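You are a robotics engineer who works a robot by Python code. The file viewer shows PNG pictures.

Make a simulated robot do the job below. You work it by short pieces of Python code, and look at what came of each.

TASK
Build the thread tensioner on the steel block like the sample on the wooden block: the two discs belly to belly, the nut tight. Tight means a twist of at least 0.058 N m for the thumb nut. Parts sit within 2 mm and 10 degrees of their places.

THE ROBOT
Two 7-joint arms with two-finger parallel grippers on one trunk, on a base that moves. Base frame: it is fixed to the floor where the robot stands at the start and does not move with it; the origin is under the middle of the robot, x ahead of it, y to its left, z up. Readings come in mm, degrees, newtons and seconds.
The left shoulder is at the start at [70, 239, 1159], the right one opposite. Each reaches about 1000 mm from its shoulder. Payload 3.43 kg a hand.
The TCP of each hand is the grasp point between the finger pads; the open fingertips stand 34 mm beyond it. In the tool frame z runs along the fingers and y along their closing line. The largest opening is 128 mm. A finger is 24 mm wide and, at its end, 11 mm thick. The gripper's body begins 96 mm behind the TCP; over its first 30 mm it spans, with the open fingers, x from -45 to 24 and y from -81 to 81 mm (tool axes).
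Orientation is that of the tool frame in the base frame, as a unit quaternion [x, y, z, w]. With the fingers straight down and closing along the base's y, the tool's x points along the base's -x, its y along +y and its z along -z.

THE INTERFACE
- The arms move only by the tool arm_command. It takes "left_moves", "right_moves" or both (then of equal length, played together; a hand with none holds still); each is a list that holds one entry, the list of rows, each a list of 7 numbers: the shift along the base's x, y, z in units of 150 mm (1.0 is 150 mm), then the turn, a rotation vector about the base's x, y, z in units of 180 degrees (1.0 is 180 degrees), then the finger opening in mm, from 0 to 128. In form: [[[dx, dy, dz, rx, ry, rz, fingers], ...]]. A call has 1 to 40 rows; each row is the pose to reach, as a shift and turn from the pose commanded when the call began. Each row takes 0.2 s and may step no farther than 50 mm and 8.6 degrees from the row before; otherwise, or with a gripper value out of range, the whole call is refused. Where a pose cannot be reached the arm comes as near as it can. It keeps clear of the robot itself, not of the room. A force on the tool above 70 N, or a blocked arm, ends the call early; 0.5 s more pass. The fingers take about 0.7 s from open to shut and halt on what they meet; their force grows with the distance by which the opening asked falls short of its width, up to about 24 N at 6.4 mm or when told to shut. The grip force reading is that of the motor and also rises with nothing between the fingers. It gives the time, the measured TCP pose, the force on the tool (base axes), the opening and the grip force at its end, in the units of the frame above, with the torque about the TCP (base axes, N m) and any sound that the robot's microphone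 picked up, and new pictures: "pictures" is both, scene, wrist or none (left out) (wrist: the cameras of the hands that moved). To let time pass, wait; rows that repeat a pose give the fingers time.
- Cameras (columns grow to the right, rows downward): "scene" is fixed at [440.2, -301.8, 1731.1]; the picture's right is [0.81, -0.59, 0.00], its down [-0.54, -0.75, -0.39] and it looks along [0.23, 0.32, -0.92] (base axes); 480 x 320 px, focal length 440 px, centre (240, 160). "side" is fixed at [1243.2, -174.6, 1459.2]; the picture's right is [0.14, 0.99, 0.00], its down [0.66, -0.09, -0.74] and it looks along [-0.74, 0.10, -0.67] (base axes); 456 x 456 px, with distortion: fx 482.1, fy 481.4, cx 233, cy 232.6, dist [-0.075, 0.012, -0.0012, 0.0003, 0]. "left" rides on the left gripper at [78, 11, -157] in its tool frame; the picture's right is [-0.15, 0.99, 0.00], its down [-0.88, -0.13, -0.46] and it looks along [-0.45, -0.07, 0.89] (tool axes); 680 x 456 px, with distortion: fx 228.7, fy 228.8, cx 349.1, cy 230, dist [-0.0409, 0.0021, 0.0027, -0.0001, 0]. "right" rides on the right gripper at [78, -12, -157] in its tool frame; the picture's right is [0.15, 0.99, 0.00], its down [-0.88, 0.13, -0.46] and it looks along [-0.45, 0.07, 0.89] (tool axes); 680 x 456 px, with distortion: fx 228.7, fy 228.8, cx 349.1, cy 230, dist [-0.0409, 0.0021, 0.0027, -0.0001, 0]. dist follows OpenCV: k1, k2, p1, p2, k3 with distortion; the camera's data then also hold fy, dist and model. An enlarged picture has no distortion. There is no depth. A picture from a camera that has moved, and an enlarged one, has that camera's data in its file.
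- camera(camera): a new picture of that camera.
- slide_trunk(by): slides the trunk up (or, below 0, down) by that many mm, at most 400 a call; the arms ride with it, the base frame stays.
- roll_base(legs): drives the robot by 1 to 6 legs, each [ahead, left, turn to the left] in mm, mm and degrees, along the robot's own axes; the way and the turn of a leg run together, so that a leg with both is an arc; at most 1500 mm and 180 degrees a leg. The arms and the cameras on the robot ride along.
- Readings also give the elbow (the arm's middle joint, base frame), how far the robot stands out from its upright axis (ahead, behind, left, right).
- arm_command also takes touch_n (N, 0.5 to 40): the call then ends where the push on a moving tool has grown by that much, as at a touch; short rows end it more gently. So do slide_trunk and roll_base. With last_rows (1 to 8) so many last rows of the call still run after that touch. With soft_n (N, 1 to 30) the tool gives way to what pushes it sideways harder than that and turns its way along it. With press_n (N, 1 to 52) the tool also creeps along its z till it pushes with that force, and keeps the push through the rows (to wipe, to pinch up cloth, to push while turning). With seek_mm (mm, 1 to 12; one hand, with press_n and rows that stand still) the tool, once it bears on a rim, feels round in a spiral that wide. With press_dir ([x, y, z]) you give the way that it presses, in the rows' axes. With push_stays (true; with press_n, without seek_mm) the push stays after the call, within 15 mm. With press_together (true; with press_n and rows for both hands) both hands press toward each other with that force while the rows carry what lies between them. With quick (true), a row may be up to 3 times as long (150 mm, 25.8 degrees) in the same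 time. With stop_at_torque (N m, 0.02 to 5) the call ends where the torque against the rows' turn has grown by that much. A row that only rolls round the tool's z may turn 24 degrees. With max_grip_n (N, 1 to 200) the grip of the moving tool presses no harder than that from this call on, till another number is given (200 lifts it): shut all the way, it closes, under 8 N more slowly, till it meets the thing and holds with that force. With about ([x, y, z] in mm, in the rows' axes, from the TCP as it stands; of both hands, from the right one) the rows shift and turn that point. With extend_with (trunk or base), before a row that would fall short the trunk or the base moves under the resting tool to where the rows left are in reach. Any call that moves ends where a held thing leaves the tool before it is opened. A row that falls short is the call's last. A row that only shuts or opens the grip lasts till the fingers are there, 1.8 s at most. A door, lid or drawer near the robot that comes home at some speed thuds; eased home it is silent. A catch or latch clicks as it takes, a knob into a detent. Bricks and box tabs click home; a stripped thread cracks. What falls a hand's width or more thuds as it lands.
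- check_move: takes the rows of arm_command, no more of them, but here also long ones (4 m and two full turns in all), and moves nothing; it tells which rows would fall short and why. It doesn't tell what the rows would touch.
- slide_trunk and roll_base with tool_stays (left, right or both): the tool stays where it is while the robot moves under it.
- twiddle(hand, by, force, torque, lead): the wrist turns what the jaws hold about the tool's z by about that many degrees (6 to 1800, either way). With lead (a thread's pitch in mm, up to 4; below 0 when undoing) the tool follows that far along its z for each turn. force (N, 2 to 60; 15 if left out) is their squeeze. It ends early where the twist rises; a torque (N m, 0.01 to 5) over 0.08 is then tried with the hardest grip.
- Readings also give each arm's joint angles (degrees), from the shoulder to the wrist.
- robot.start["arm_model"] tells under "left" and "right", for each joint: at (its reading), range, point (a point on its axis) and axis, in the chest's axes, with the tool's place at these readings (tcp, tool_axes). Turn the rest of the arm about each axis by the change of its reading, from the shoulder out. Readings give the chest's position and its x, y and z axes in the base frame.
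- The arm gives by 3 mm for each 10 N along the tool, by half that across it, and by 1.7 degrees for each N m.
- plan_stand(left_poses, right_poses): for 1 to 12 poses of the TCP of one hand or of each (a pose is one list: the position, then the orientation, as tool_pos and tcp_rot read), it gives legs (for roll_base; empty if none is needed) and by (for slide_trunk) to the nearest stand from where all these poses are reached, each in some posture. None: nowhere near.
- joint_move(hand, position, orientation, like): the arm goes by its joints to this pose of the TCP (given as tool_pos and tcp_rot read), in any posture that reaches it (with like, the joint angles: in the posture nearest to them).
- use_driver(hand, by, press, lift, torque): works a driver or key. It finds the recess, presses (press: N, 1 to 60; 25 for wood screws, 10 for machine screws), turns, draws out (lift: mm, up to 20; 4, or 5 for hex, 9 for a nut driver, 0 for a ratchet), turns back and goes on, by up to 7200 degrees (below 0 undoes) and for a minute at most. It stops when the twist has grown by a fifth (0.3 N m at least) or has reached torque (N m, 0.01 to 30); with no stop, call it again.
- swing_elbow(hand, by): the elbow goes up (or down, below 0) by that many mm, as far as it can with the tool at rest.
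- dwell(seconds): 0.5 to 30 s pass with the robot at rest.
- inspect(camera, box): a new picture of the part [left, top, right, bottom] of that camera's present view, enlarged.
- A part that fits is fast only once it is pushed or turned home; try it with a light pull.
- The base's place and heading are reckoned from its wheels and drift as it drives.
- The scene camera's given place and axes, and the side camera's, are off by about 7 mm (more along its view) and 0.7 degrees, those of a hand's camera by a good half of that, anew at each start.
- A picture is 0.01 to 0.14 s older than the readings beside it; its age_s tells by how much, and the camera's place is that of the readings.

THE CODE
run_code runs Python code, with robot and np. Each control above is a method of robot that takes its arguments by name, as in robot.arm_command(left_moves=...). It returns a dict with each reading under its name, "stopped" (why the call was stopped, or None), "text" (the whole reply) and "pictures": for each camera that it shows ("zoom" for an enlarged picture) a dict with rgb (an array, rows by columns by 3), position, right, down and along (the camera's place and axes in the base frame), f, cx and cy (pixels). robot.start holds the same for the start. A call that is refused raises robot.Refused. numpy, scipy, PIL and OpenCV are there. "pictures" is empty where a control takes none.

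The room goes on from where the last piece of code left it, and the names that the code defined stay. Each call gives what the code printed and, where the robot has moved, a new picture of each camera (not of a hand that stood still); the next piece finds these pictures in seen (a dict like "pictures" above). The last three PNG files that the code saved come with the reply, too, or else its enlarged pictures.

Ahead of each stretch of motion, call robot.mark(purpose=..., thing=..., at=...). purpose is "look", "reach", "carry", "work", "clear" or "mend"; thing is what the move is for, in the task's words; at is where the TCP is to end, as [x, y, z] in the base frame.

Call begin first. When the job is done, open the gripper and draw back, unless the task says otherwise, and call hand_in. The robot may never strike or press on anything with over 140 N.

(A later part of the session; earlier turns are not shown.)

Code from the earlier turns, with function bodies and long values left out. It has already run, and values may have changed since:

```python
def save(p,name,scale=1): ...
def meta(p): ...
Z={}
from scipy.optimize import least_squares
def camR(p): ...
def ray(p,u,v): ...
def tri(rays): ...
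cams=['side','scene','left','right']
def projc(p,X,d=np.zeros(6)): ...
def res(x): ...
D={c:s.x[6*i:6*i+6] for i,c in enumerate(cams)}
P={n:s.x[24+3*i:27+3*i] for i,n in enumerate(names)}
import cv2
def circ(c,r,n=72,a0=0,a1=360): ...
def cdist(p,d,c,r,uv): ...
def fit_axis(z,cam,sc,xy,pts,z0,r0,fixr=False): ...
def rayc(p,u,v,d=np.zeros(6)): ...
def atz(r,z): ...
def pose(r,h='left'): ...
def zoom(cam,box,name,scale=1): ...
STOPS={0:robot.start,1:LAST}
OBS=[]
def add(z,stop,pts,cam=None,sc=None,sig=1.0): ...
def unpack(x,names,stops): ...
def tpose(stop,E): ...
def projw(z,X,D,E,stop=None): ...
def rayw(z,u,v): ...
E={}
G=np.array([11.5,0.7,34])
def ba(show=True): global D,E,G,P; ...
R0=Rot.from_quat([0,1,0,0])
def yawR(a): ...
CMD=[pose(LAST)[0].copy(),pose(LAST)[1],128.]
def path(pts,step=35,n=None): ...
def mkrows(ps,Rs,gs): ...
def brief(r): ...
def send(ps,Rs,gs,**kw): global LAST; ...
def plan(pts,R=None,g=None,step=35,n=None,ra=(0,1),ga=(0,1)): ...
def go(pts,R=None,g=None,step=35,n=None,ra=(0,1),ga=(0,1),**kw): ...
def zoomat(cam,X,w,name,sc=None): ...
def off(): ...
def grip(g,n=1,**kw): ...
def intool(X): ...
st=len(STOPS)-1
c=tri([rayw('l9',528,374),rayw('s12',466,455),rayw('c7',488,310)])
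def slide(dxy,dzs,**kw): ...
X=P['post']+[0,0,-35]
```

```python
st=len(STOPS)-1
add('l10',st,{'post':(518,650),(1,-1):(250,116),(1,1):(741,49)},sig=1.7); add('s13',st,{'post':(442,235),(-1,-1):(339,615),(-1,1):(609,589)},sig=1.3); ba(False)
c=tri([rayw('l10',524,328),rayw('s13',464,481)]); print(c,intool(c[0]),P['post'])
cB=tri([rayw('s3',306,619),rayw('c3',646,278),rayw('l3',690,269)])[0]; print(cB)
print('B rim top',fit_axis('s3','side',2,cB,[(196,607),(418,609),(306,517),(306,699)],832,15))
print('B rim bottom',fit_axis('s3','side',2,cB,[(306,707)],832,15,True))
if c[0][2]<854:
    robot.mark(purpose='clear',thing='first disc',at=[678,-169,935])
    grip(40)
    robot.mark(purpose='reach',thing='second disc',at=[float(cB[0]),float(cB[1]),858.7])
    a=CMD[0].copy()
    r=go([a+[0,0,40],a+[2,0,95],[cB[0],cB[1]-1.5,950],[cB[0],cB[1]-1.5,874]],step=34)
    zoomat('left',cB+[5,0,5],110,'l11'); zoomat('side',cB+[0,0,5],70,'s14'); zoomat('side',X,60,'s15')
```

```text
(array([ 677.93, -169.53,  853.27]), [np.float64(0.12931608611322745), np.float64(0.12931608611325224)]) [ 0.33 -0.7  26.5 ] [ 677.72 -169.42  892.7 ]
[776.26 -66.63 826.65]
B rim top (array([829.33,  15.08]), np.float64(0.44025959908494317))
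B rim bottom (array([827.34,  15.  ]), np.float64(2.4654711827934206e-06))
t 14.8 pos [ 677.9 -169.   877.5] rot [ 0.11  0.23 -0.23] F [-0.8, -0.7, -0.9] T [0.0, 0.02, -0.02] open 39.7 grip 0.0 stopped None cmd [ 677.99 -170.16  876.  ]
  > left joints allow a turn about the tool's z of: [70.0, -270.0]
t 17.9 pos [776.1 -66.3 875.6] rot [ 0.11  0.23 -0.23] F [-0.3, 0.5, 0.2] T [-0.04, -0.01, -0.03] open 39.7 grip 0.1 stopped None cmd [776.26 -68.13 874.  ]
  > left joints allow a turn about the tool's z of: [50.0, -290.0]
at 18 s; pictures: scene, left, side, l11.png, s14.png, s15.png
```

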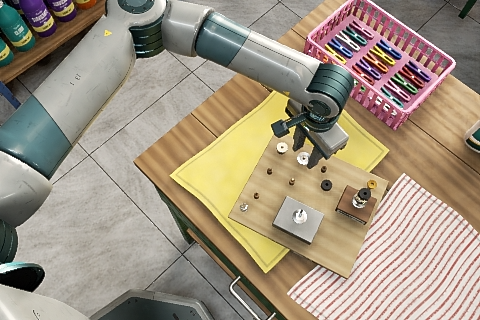

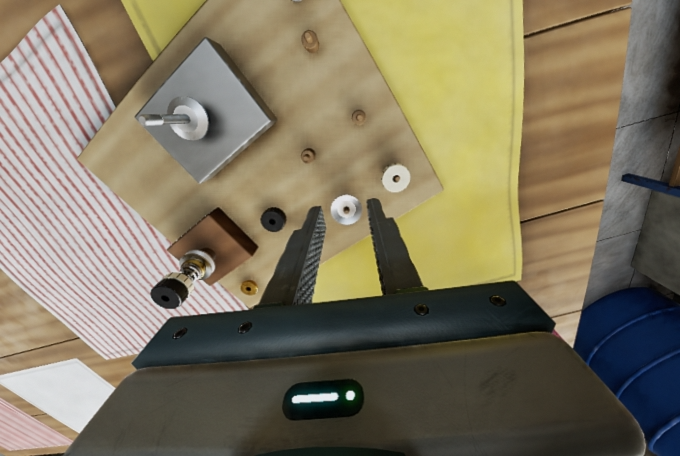

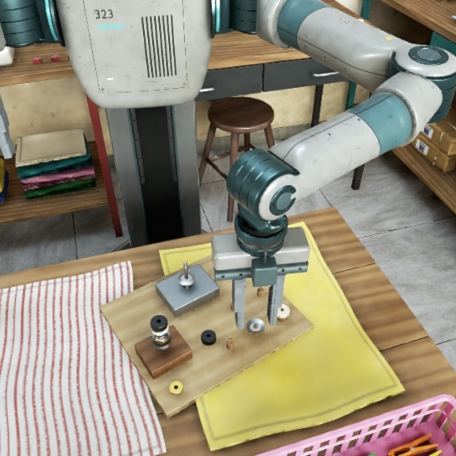

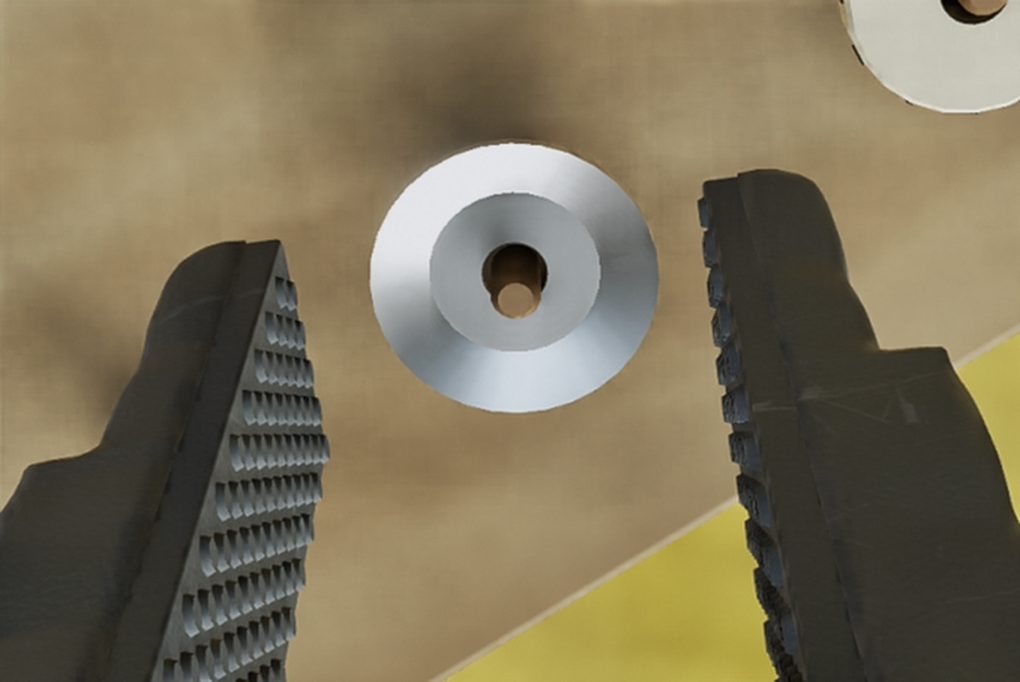

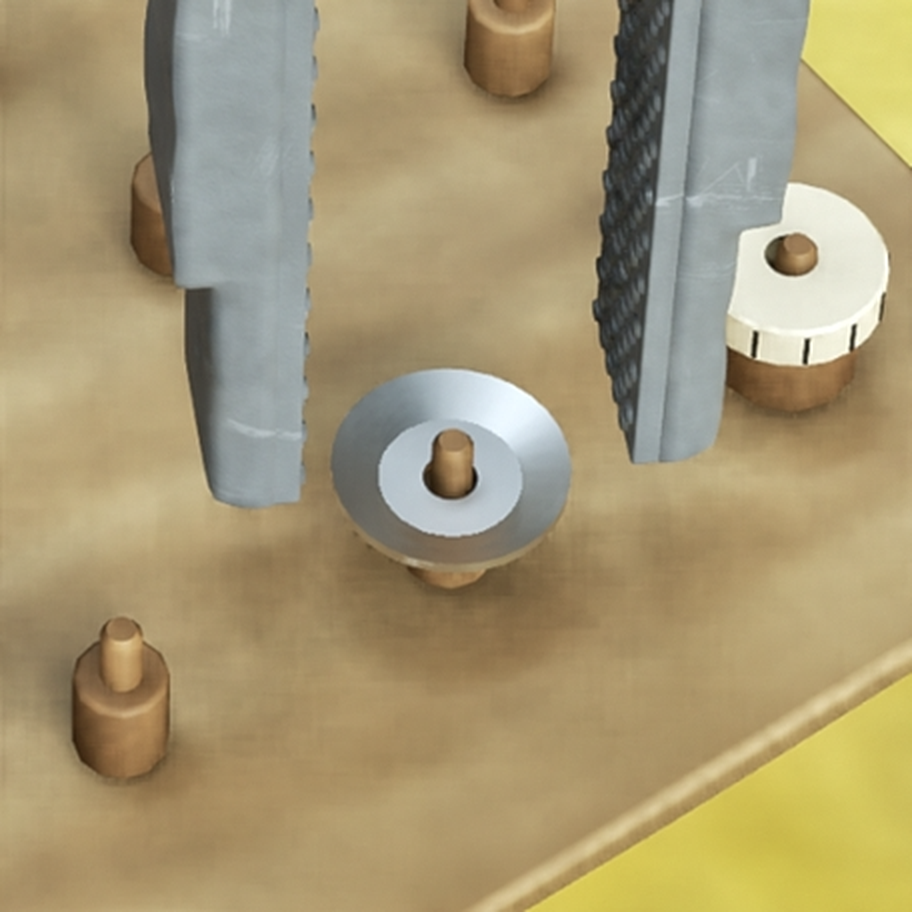

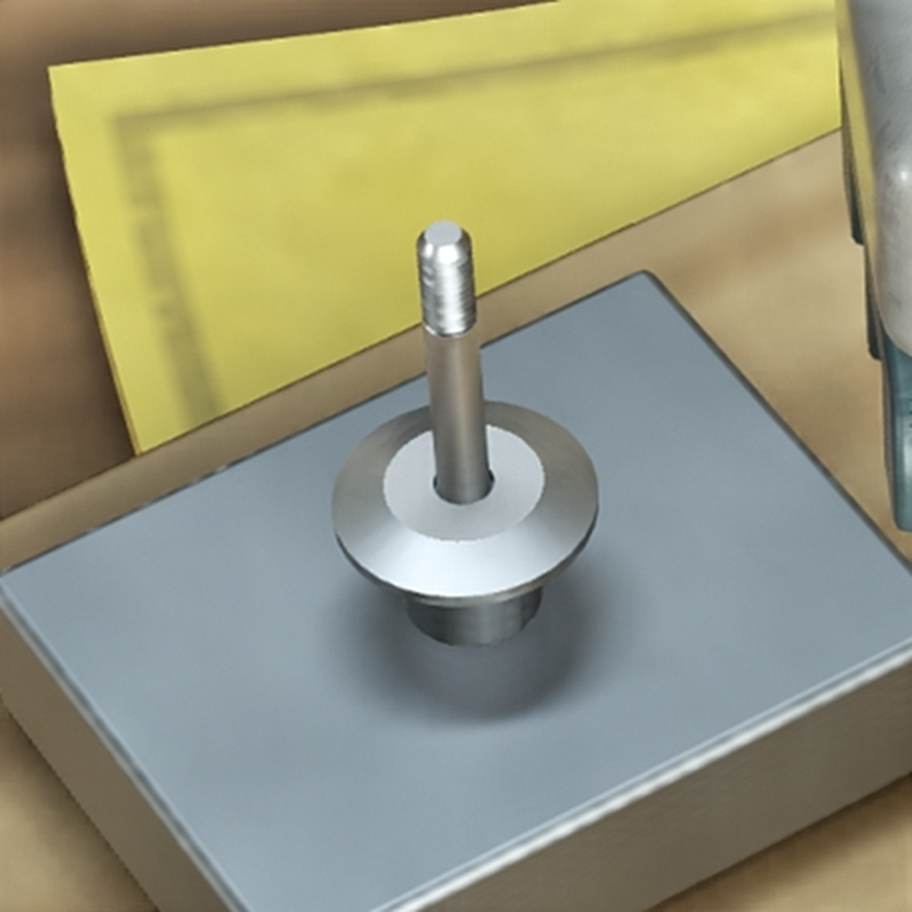

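```python
import inspect as _i
def ba(show=True):
    global D,G,E,P
    names=sorted({o[3] for o in OBS if isinstance(o[3],str)}); stops=sorted({o[2] for o in OBS})
    RM=lambda v:cv2.Rodrigues(np.radians(v))[0]
    base={s:(pose(STOPS[s])[0],pose(STOPS[s])[1].as_matrix()) for s in stops}
    zs={o[0] for o in OBS}; CR={z:camR(Z[z]) for z in zs}
    def res(x):
        D,G,E,P=unpack(x,names,stops); r=[]
        ER={s:RM(E[s][3:]) for s in stops}; DR={c:RM(D[c][3:]) for c in cams}; C={}
        for z in zs:
            p=Z[z]; c=p['cam']; o=p['position']+CR[z]@D[c][:3]; R=CR[z]@DR[c]
            if c=='left':
                s=p['stop']; o=base[s][0]+E[s][:3]+ER[s]@(o-base[s][0]); R=ER[s]@R
            C[z]=(o,R)
        for z,c,st,n,uv,sg in OBS:
            X=base[st][0]+E[st][:3]+ER[st]@base[st][1]@np.array([n[0]*G[0],n[1]*(STOPS[st]['left_opening']/2+G[1]),G[2]]) if isinstance(n,tuple) else P[n]
            q=(X-C[z][0])@C[z][1]; p=Z[z]
            r+=[(p['cx']+p['f']*q[0]/q[2]-uv[0])/sg,(p['cy']+p['f']*q[1]/q[2]-uv[1])/sg]
        for c in cams: r+=list(D[c]/(np.array([8,8,9,.45,.45,.45]) if c!='left' else np.array([3,3,4,.25,.25,.25])))
        r+=list((G-[11.5,.7,34])/[.5,.5,.1])
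        for s in stops: r+=list(E[s]/(np.array([4,4,.5,.1,.1,.3]) if s==0 else np.array([.5,.5,.5,.08,.08,.08])))
        return np.array(r)
    x0=np.concatenate([D[c] for c in cams]+[G]+[E.get(s,np.zeros(6)) for s in stops]+[P[n] for n in names])
    s=least_squares(res,x0,max_nfev=6)
    D,G,E,P2=unpack(s.x,names,stops); P.update(P2)
    print('cost %.1f n %d'%(s.cost,len(OBS)),'E last',E[stops[-1]])
    for i,o in enumerate(OBS):
        if np.abs(s.fun[2*i:2*i+2]).max()>3: print('out',o[0],o[3],s.fun[2*i:2*i+2])
    if show:
        print(D,G); print(E)
        for n in names: print(n,P[n])
st=len(STOPS)-1
add('l11',st,{'pB':(515,299),(1,-1):(281,239),(1,1):(703,181)},sig=1.3); add('s14',st,{'pB':(453,440),(-1,-1):(299,500),(-1,1):(632,463),'p3':(121,629)},sig=1.2); ba()
cB=tri([rayw('s14',450,478),rayw('c3',646,278),rayw('l11',515,272)])[0]; t=tpose(st,E)[0]; print(cB,t)
zr=fit_axis('s3','side',2,cB,[(306,707)],832,15,True)[0][0]; print(zr)
d=np.r_[cB[:2],zr-3+34]-t; print(d)
r=go([CMD[0]+d+[0,-.2,0]],n=3)
r=grip(0,max_grip_n=18)
zoomat('left',cB,70,'l12'); zoomat('side',cB,50,'s16')
```

```text
cost 113.5 n 133 E last [-0.08 -0.1  -0.22  0.    0.   -0.01]
out f7 (1, 1) [-0.9  -3.84]
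out l4 (1, -1) [-3.26 -1.54]
out l10 (1, -1) [2.93 4.05]
out l10 (1, 1) [2.71 3.91]
{'side': array([ 2.84, -1.43,  3.2 , -0.14,  0.32,  0.09]), 'scene': array([-7.54,  3.56, -0.39,  0.28, -0.06, -0.21]), 'left': array([ 1.81, -3.88, -1.26,  0.04,  0.09, -0.03]), 'right': array([ 1.  , -4.87,  3.21, -0.11,  0.14, -0.12])} [11.97  0.85 34.  ]
{0: array([-3.67,  3.66,  0.73, -0.03, -0.06,  0.26]), 1: array([ 0.18,  0.41, -0.44,  0.03,  0.04, -0.02]), 2: array([-0.44, -0.62, -0.29, -0.02, -0.  ,  0.01]), 4: array([ 0.45, -0.2 ,  0.4 , -0.  , -0.  , -0.  ]), 5: array([ 0.58,  0.26,  0.08, -0.  , -0.02, -0.01]), 6: array([-0.14, -0.19, -0.46, -0.  ,  0.  ,  0.  ]), 7: array([-0.44,  0.36,  0.23, -0.02,  0.  , -0.01]), 9: array([-0.08, -0.1 , -0.22,  0.  ,  0.  , -0.01])}
bc1 [562.18 -73.61 810.06]
k1 [ 627.85 -145.6   832.83]
k2 [ 688.82 -114.77  833.07]
k3 [ 728.34 -193.54  832.99]
k4 [ 666.98 -223.98  833.84]
nut [ 779.65 -143.6   822.69]
p1 [639.7  -73.26 833.95]
p2 [722.36 -93.45 834.42]
p3 [ 798.33 -111.19  834.08]
pA [697.76 -44.13 833.92]
pB [776.   -66.5  834.01]
pD [751.48 -17.5  833.93]
post [ 677.76 -169.29  892.67]
snut [ 800.06 -215.61  898.98]
spr [602.44 -77.63 828.86]
wash [ 862.82 -200.39  819.3 ]
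[776.24 -66.65 826.52] [776.02 -66.4  875.38]
827.4679359055941
[  0.22  -0.26 -16.91]
t 18.8 pos [775.6 -67.5 859.2] rot [ 0.11  0.23 -0.23] F [1.0, 0.0, 0.4] T [0.01, -0.01, -0.04] open 39.7 grip 0.1 stopped None cmd [776.49 -68.59 857.09]
  > left joints allow a turn about the tool's z of: [50.0, -290.0]
t 19.7 pos [775.5 -67.6 858.7] rot [-0.11  0.11 -0.23] F [0.4, 0.4, -0.2] T [-0.01, 0.01, -0.01] open 28.4 grip 17.3 stopped None cmd [776.49 -68.59 857.09]
  > left joints allow a turn about the tool's z of: [50.0, -290.0]
at 20 s; pictures: scene, left, side, l12.png, s16.png
```

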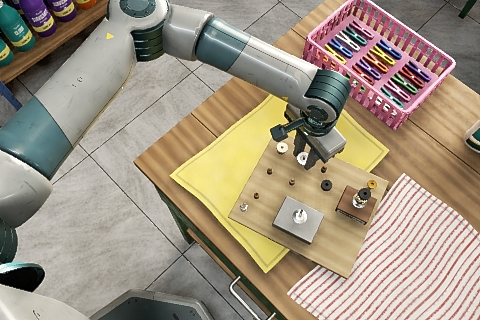

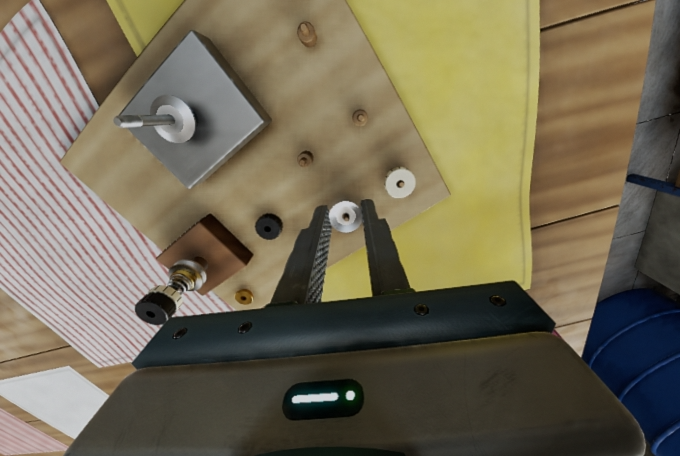

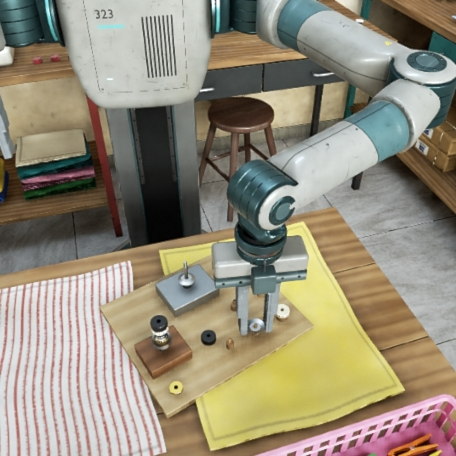

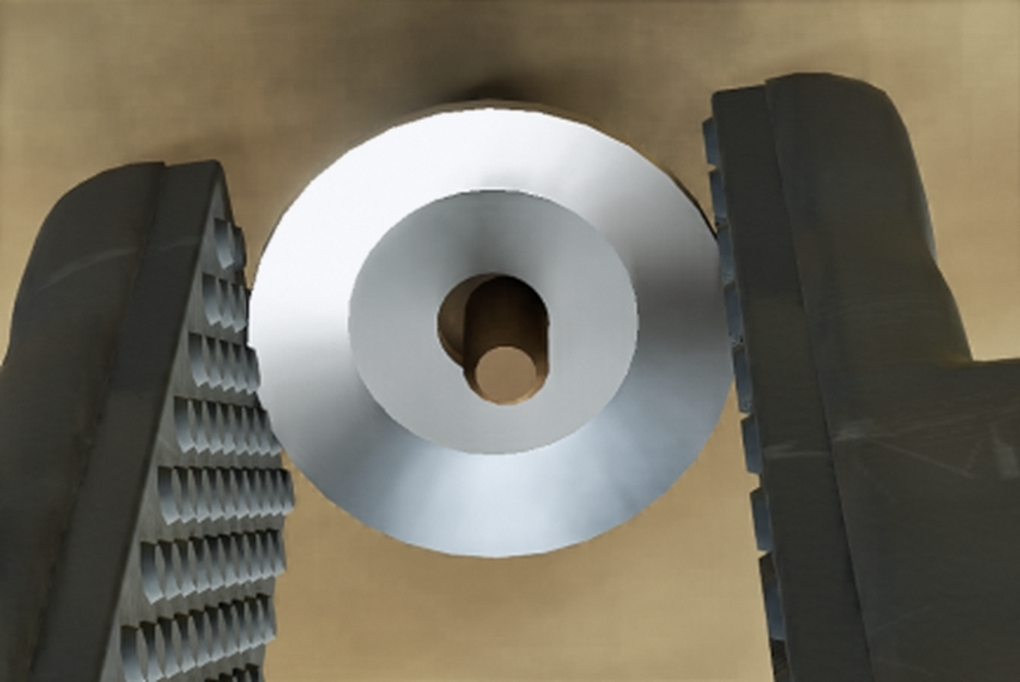

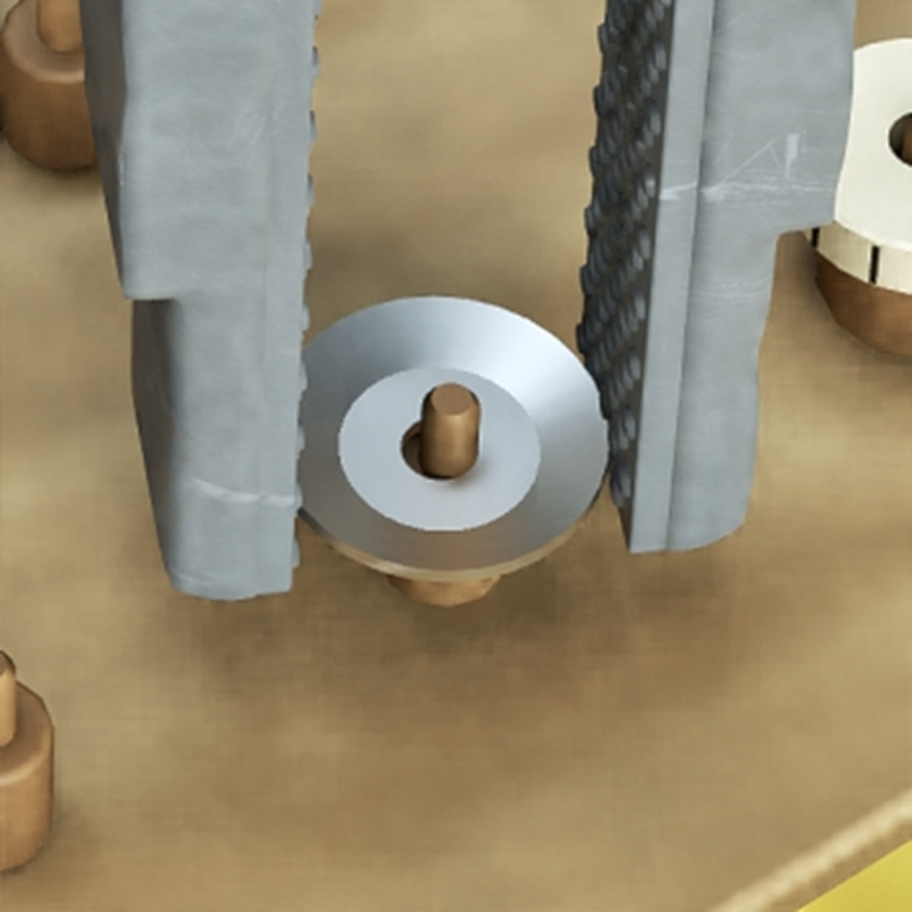

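```python
st=len(STOPS)-1
add('l12',st,{'pB':(505,373),(1,-1):(220,159),(1,1):(712,92)},sig=2); add('s16',st,{'pB':(451,400),(-1,-1):(291,592),(-1,1):(630,553)},sig=1.5); ba(False)
c=tri([rayw('l12',493,322),rayw('s16',439,448)]); print(c,intool(c[0]),P['post'])
h=R0.apply(intool(c[0]))
tg=np.r_[P['post'][:2]-h[:2],892.7+2.5+1.5-h[2]]
robot.mark(purpose='carry',thing='second disc',at=[float(tg[0]),float(tg[1]),887])
a=CMD[0].copy(); e=tg-[-1,.7,1.8]
r=go([a+[0,.5,30],a+[0,.5,105],[e[0],e[1],975],e],step=32)
zoomat('left',P['post'],70,'l13'); zoomat('side',P['post'],50,'s17');zoomat('scene',P['post'],50,'c8')
```

```text
cost 128.4 n 139 E last [-0.51  0.11 -0.77  0.    0.    0.  ]
out f7 (1, 1) [-0.7  -3.28]
out l4 (1, -1) [-3.16 -1.27]
out l10 (1, -1) [3.03 4.37]
out l10 (1, 1) [2.94 4.22]
(array([775.98, -67.31, 827.03]), [np.float64(0.040385771006453915), np.float64(0.040385771006445956)]) [-1.05  0.24 30.9 ] [ 677.74 -169.33  892.76]
t 22.6 pos [ 678.2 -168.7  927.9] rot [ 0.11  0.23 -0.23] F [0.4, -0.6, 0.4] T [0.02, 0.0, -0.01] open 28.4 grip 16.7 stopped None cmd [ 677.69 -170.27  925.8 ]
  > left joints allow a turn about the tool's z of: [70.0, -270.0]
at 23 s; pictures: scene, left, side, l13.png, s17.png, c8.png
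```

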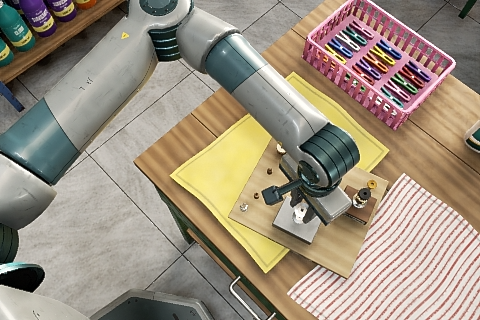

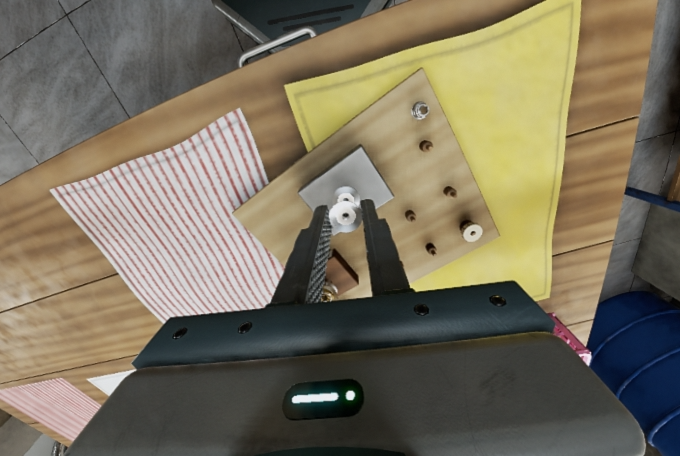

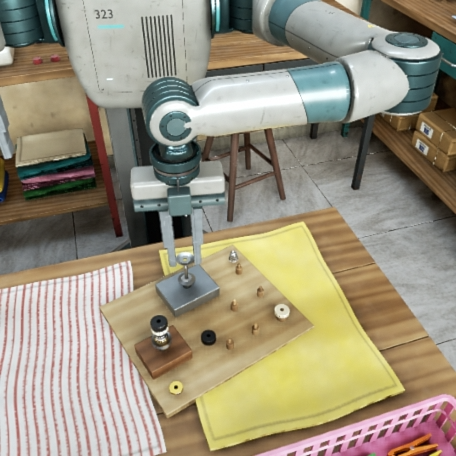

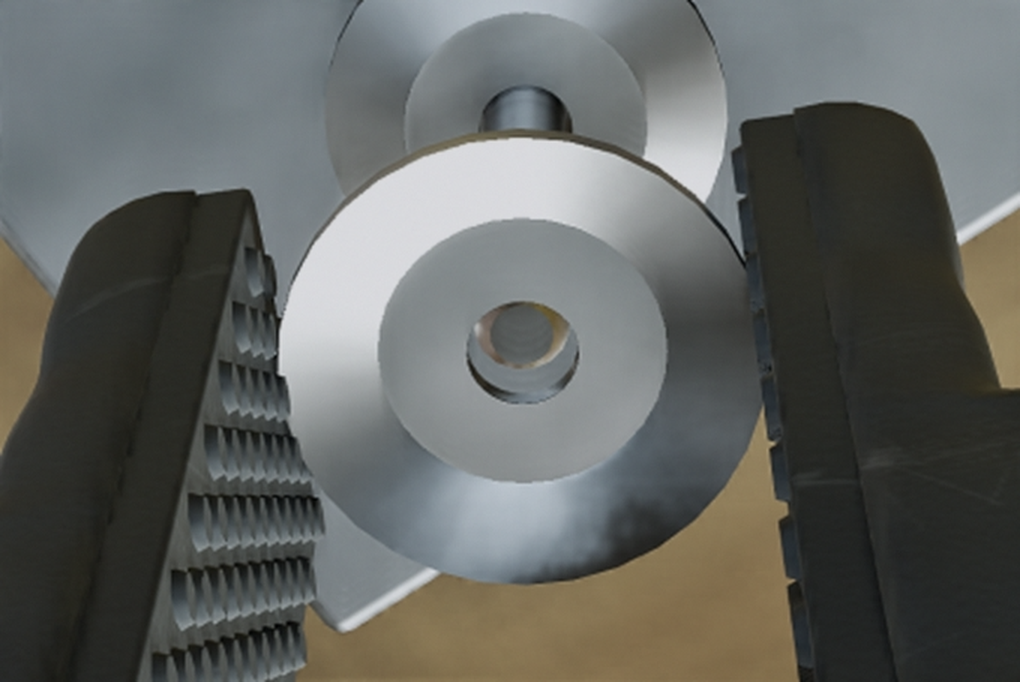

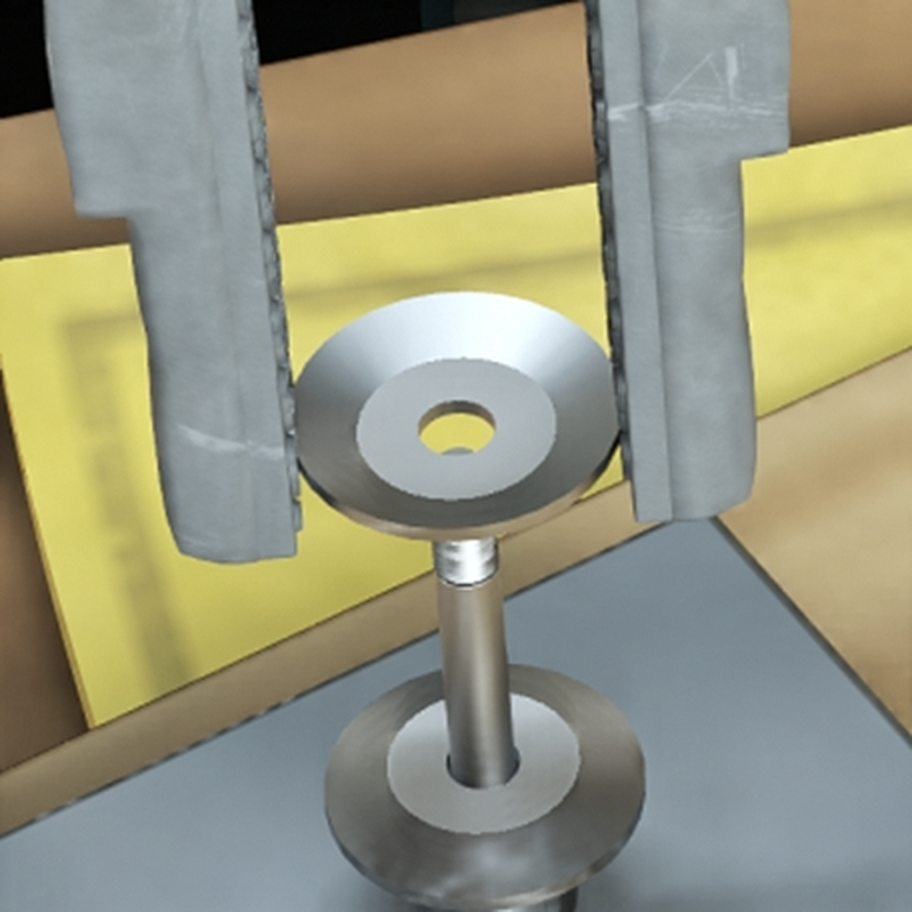

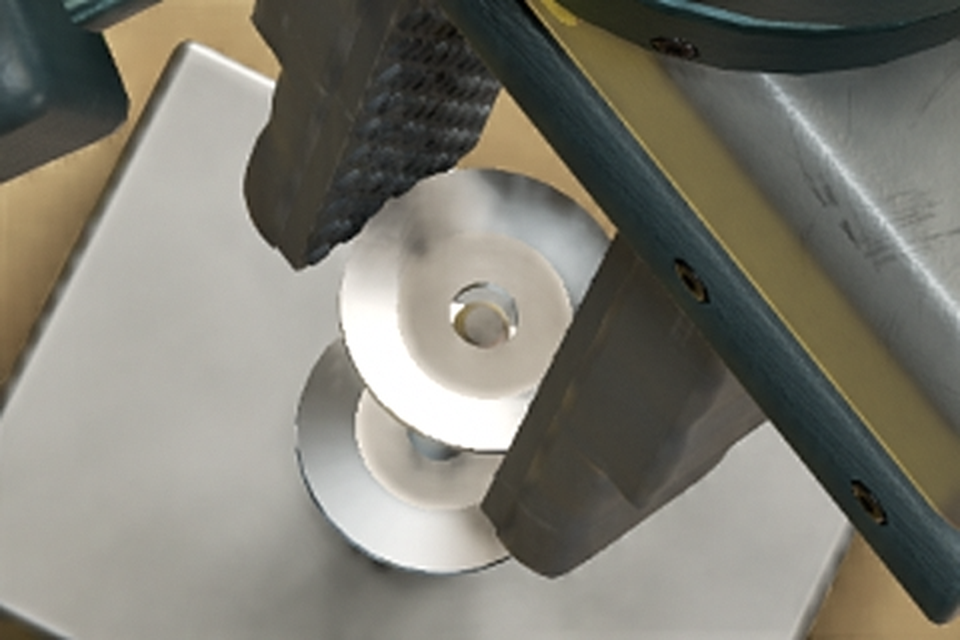

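```python
st=len(STOPS)-1
add('l13',st,{'post':(522,335),(1,-1):(249,188),(1,1):(741,122)},sig=2); add('s17',st,{(-1,-1):(296,556),(-1,1):(635,523)},sig=1.5); ba(False)
c=tri([rayw('l13',523,352),rayw('s17',457,427),rayw('c8',484,315)]); pt=tri([rayw('l13',522,335),rayw('s12',458,463),rayw('c8',486,324)])
d=pt[0]-c[0]; print(c,pt,d)
dz=c[0][2]-854.8
if np.linalg.norm(d[:2])<1:
    r=slide(d[:2]*.7,[1.5,3.5,6,10,15,20,25,30,35,dz-3,dz-1,dz],touch_n=5)
    zoomat('left',X,80,'l14'); zoomat('side',X,60,'s18')
```

```text
cost 146.3 n 144 E last [-0.59  0.44  0.13  0.01  0.01 -0.01]
out f7 (1, 1) [-1.16 -3.34]
out l4 (1, -1) [-3.45 -1.3 ]
out l10 (1, -1) [2.69 4.34]
out l10 (1, 1) [2.67 4.18]
out l13 (1, -1) [3.81 0.41]
(array([ 677.3 , -169.19,  896.61]), [np.float64(0.19461865919398766), np.float64(0.20821680702283085), np.float64(0.10037411501513241)]) (array([ 677.93, -169.41,  892.62]), [np.float64(0.15357517688079814), np.float64(0.21632954608495247), np.float64(0.06427490966644242)]) [ 0.64 -0.21 -3.99]
t 25.5 pos [ 678.1 -168.9  886.6] rot [ 0.11  0.11 -0.23] F [-0.3, -0.1, 0.9] T [0.04, 0.0, 0.01] open 27.9 grip 14.9 stopped None cmd [ 678.13 -170.42  883.99]
  > left joints allow a turn about the tool's z of: [70.0, -270.0]
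at 25 s; pictures: scene, left, side, l14.png, s18.png
```

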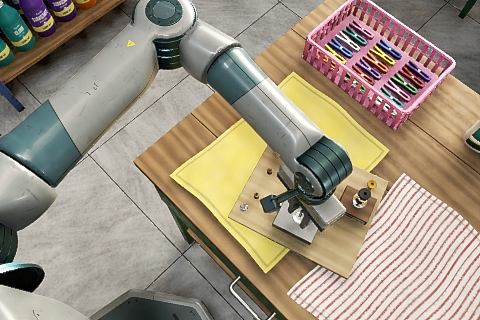

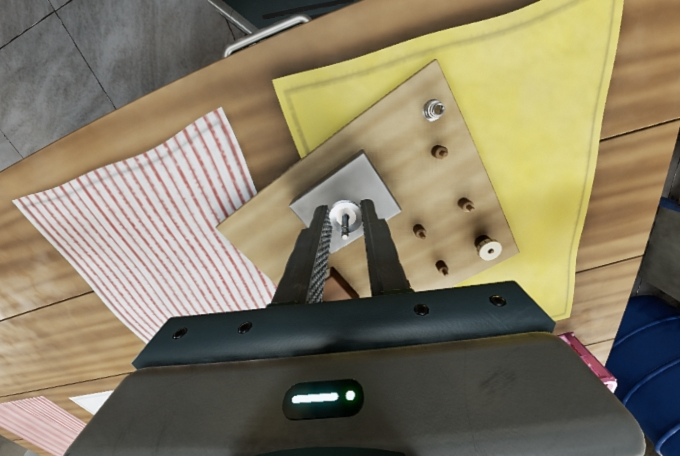

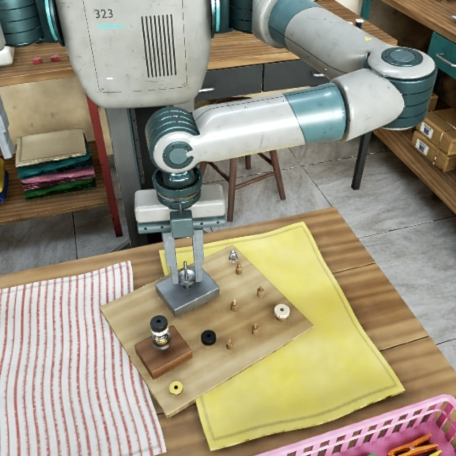

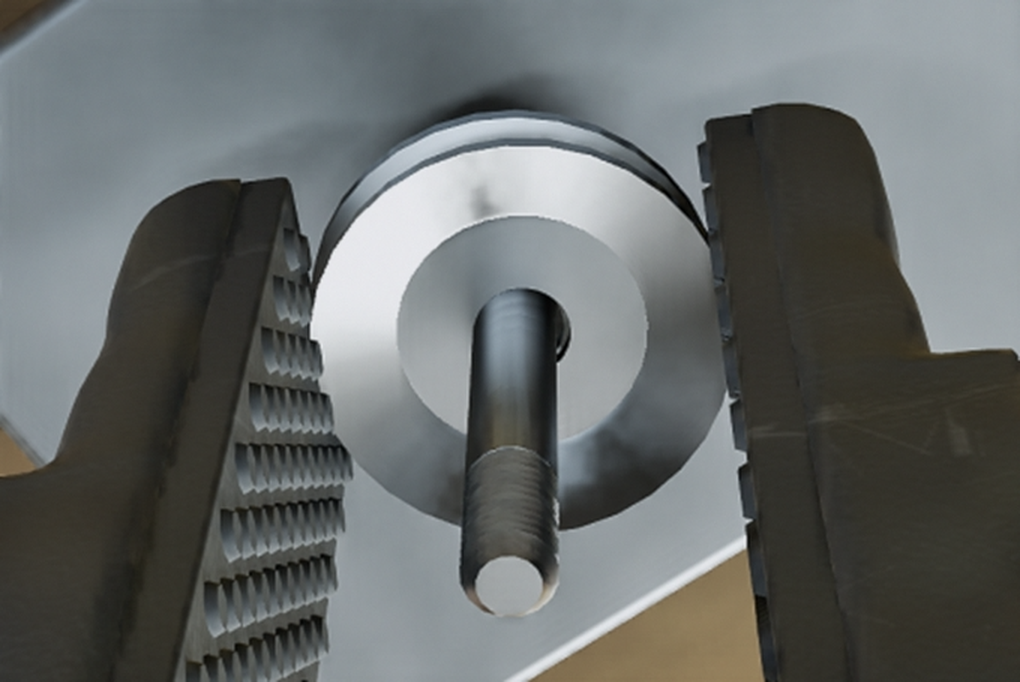

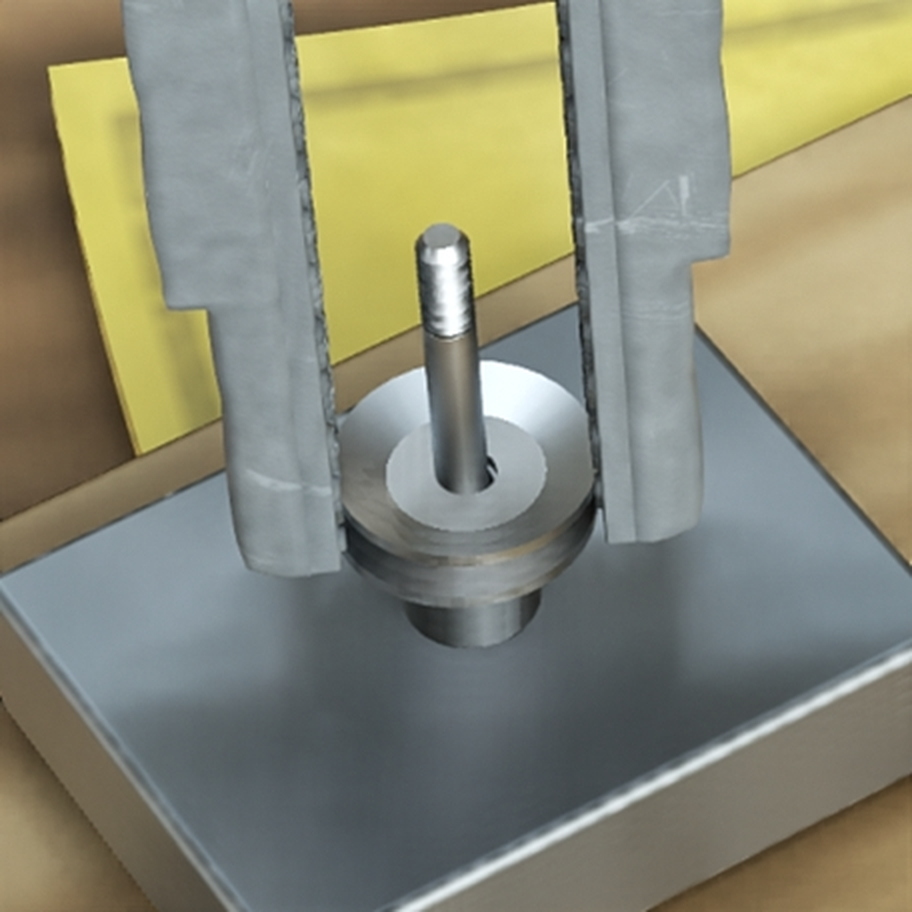

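```python
st=len(STOPS)-1
add('l14',st,{'post':(509,585),(1,-1):(289,177),(1,1):(705,120)},sig=2.5); add('s18',st,{(-1,-1):(340,570),(-1,1):(606,542)},sig=1.5); ba(False)
c=tri([rayw('l14',522,330),rayw('s18',466,472)]); print(c)
print('wood corners',[atz(rayw('c2',*uv),833) for uv in [(307,180),(662,345),(180,448),(548,620)]])
W=P['wash'].copy(); print(W)
if c[0][2]<856.5:
    robot.mark(purpose='clear',thing='second disc',at=[678,-169,940])
    grip(39)
    robot.mark(purpose='reach',thing='brass washer',at=[float(W[0]),float(W[1]),849])
    a=CMD[0].copy()
    r=go([a+[0,0,40],a+[2,0,100],[W[0]+3,W[1]-1,995],[W[0]+.5,W[1]-1,925],[W[0]+.5,W[1]-1,862]],g=31,ga=(.25,.6),step=40)
    zoomat('left',W+[0,0,5],110,'l15'); zoomat('side',W+[0,0,5],70,'s19'); zoomat('side',X,60,'s20')
```

```text
cost 149.3 n 149 E last [-0.48  0.23  0.08 -0.01  0.   -0.  ]
out f7 (1, 1) [-1.23 -3.39]
out l4 (1, -1) [-3.49 -1.35]
out l10 (1, -1) [2.64 4.28]
out l10 (1, 1) [2.59 4.13]
out l13 (1, -1) [3.77 0.36]
(array([ 678.19, -169.05,  854.72]), [np.float64(0.047939577945740754), np.float64(0.04793957794578324)])
wood corners [array([ 811.08, -172.31,  833.  ]), array([ 842.31, -233.55,  833.  ]), array([ 758.92, -197.64,  833.  ]), array([ 791.17, -259.56,  833.  ])]
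[ 863.11 -200.33  819.62]
t 26.0 pos [ 676.9 -169.7  885.6] rot [ 0.11  0.23 -0.23] F [0.5, 0.4, -0.1] T [0.04, -0.02, 0.01] open 39.1 grip 0.1 stopped None cmd [ 678.13 -170.42  883.99]
  > left joints allow a turn about the tool's z of: [70.0, -270.0]
t 29.4 pos [ 862.7 -200.4  862.1] rot [-0.23  0.   -0.23] F [0.5, 0.0, -0.4] T [-0.04, 0.02, -0.02] open 31.7 grip 0.2 stopped None cmd [ 863.61 -201.33  862.  ]
  > left joints allow a turn about the tool's z of: [40.0, -300.0]
at 29 s; pictures: scene, left, side, l15.png, s19.png, s20.png
```

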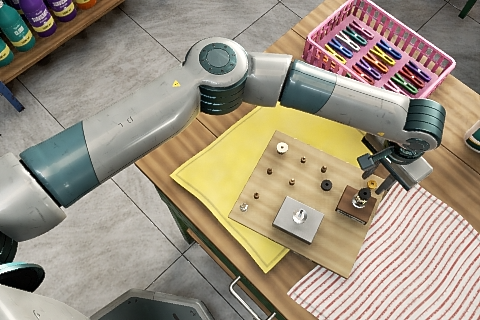

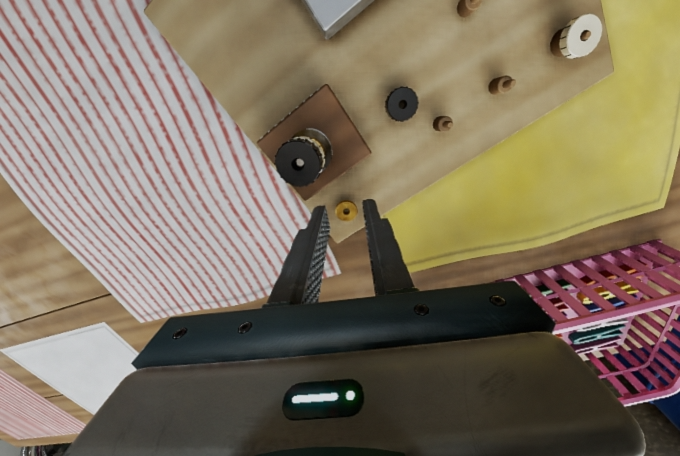

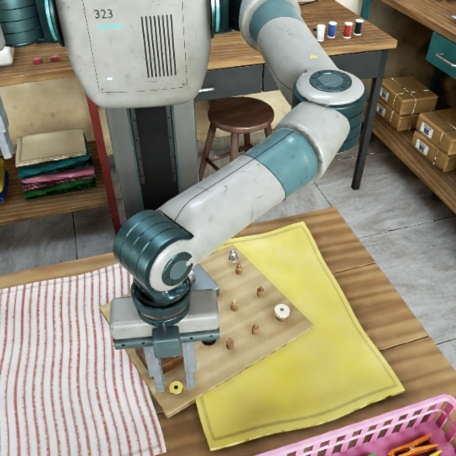

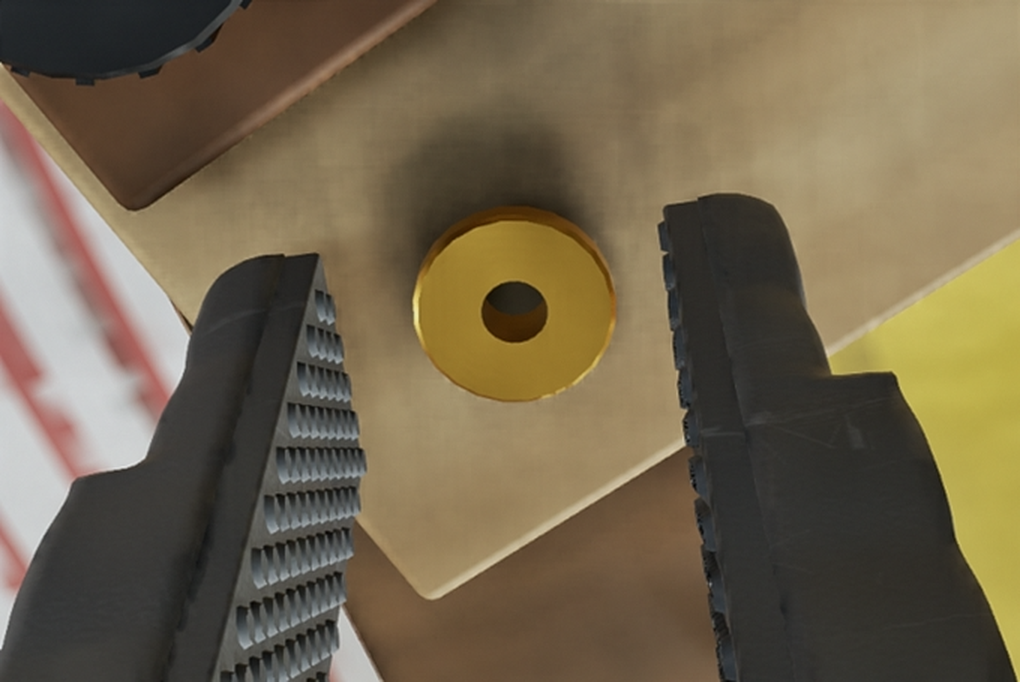

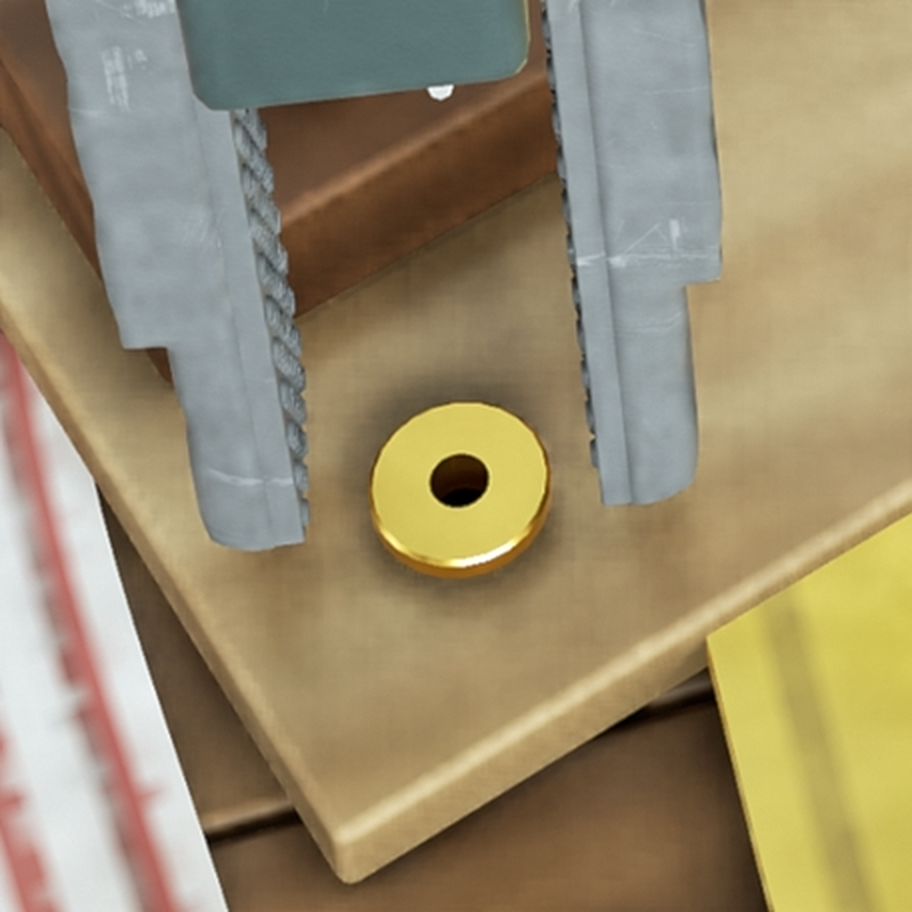

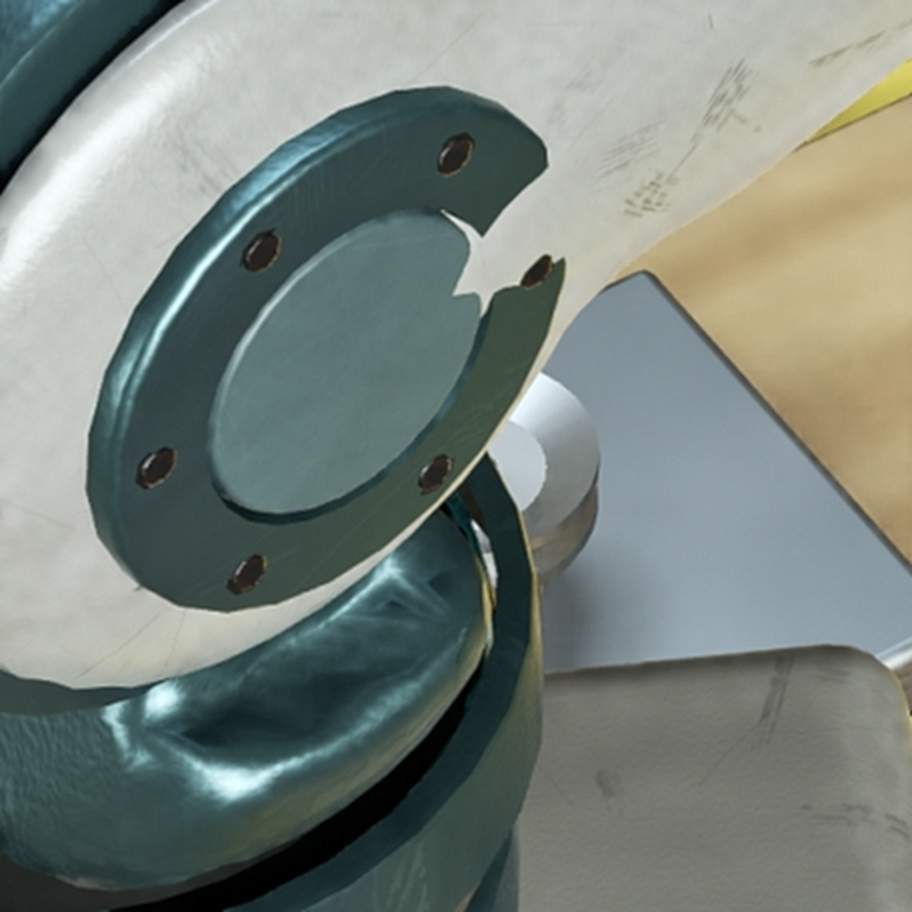

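```python
st=len(STOPS)-1
add('l15',st,{'wash':(514,311),(1,-1):(319,253),(1,1):(663,206)},sig=1.4); add('s19',st,{'wash':(459,480),(-1,-1):(303,542),(-1,1):(603,506)},sig=1.2); ba(False)
W=tri([rayw('l15',514,311),rayw('s19',459,480)])[0]; t=tpose(st,E)[0]; d=W+[0,0,34-4.4]-t; print(W,t,d)
r=go([CMD[0]+d],n=3,touch_n=5)
r=grip(0,max_grip_n=18)
zoomat('left',W,70,'l16'); zoomat('side',W,50,'s21')
```

```text
cost 152.6 n 155 E last [-0.39 -0.02  0.16  0.    0.01 -0.  ]
out f7 (1, 1) [-1.28 -3.14]
out l4 (1, -1) [-3.54 -1.26]
out l10 (1, -1) [2.56 4.39]
out l10 (1, 1) [2.65 4.24]
out l13 (1, -1) [3.7  0.46]
[ 863.35 -200.32  819.36] [ 862.31 -200.42  862.26] [  1.04   0.1  -13.3 ]
t 30.5 pos [ 863.8 -199.9  850.7] rot [-0.23  0.   -0.23] F [0.1, -0.5, -0.4] T [0.01, -0.02, -0.01] open 31.7 grip 0.0 stopped None cmd [ 864.65 -201.23  848.7 ]
  > left joints allow a turn about the tool's z of: [40.0, -300.0]
t 31.7 pos [ 863.4 -200.1  850.5] rot [-0.11  0.11 -0.23] F [-0.3, 0.2, 0.4] T [0.02, 0.02, 0.02] open 19.5 grip 15.8 stopped None cmd [ 864.65 -201.23  848.7 ]
  > left joints allow a turn about the tool's z of: [40.0, -300.0]
at 32 s; pictures: scene, left, side, l16.png, s21.png
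```

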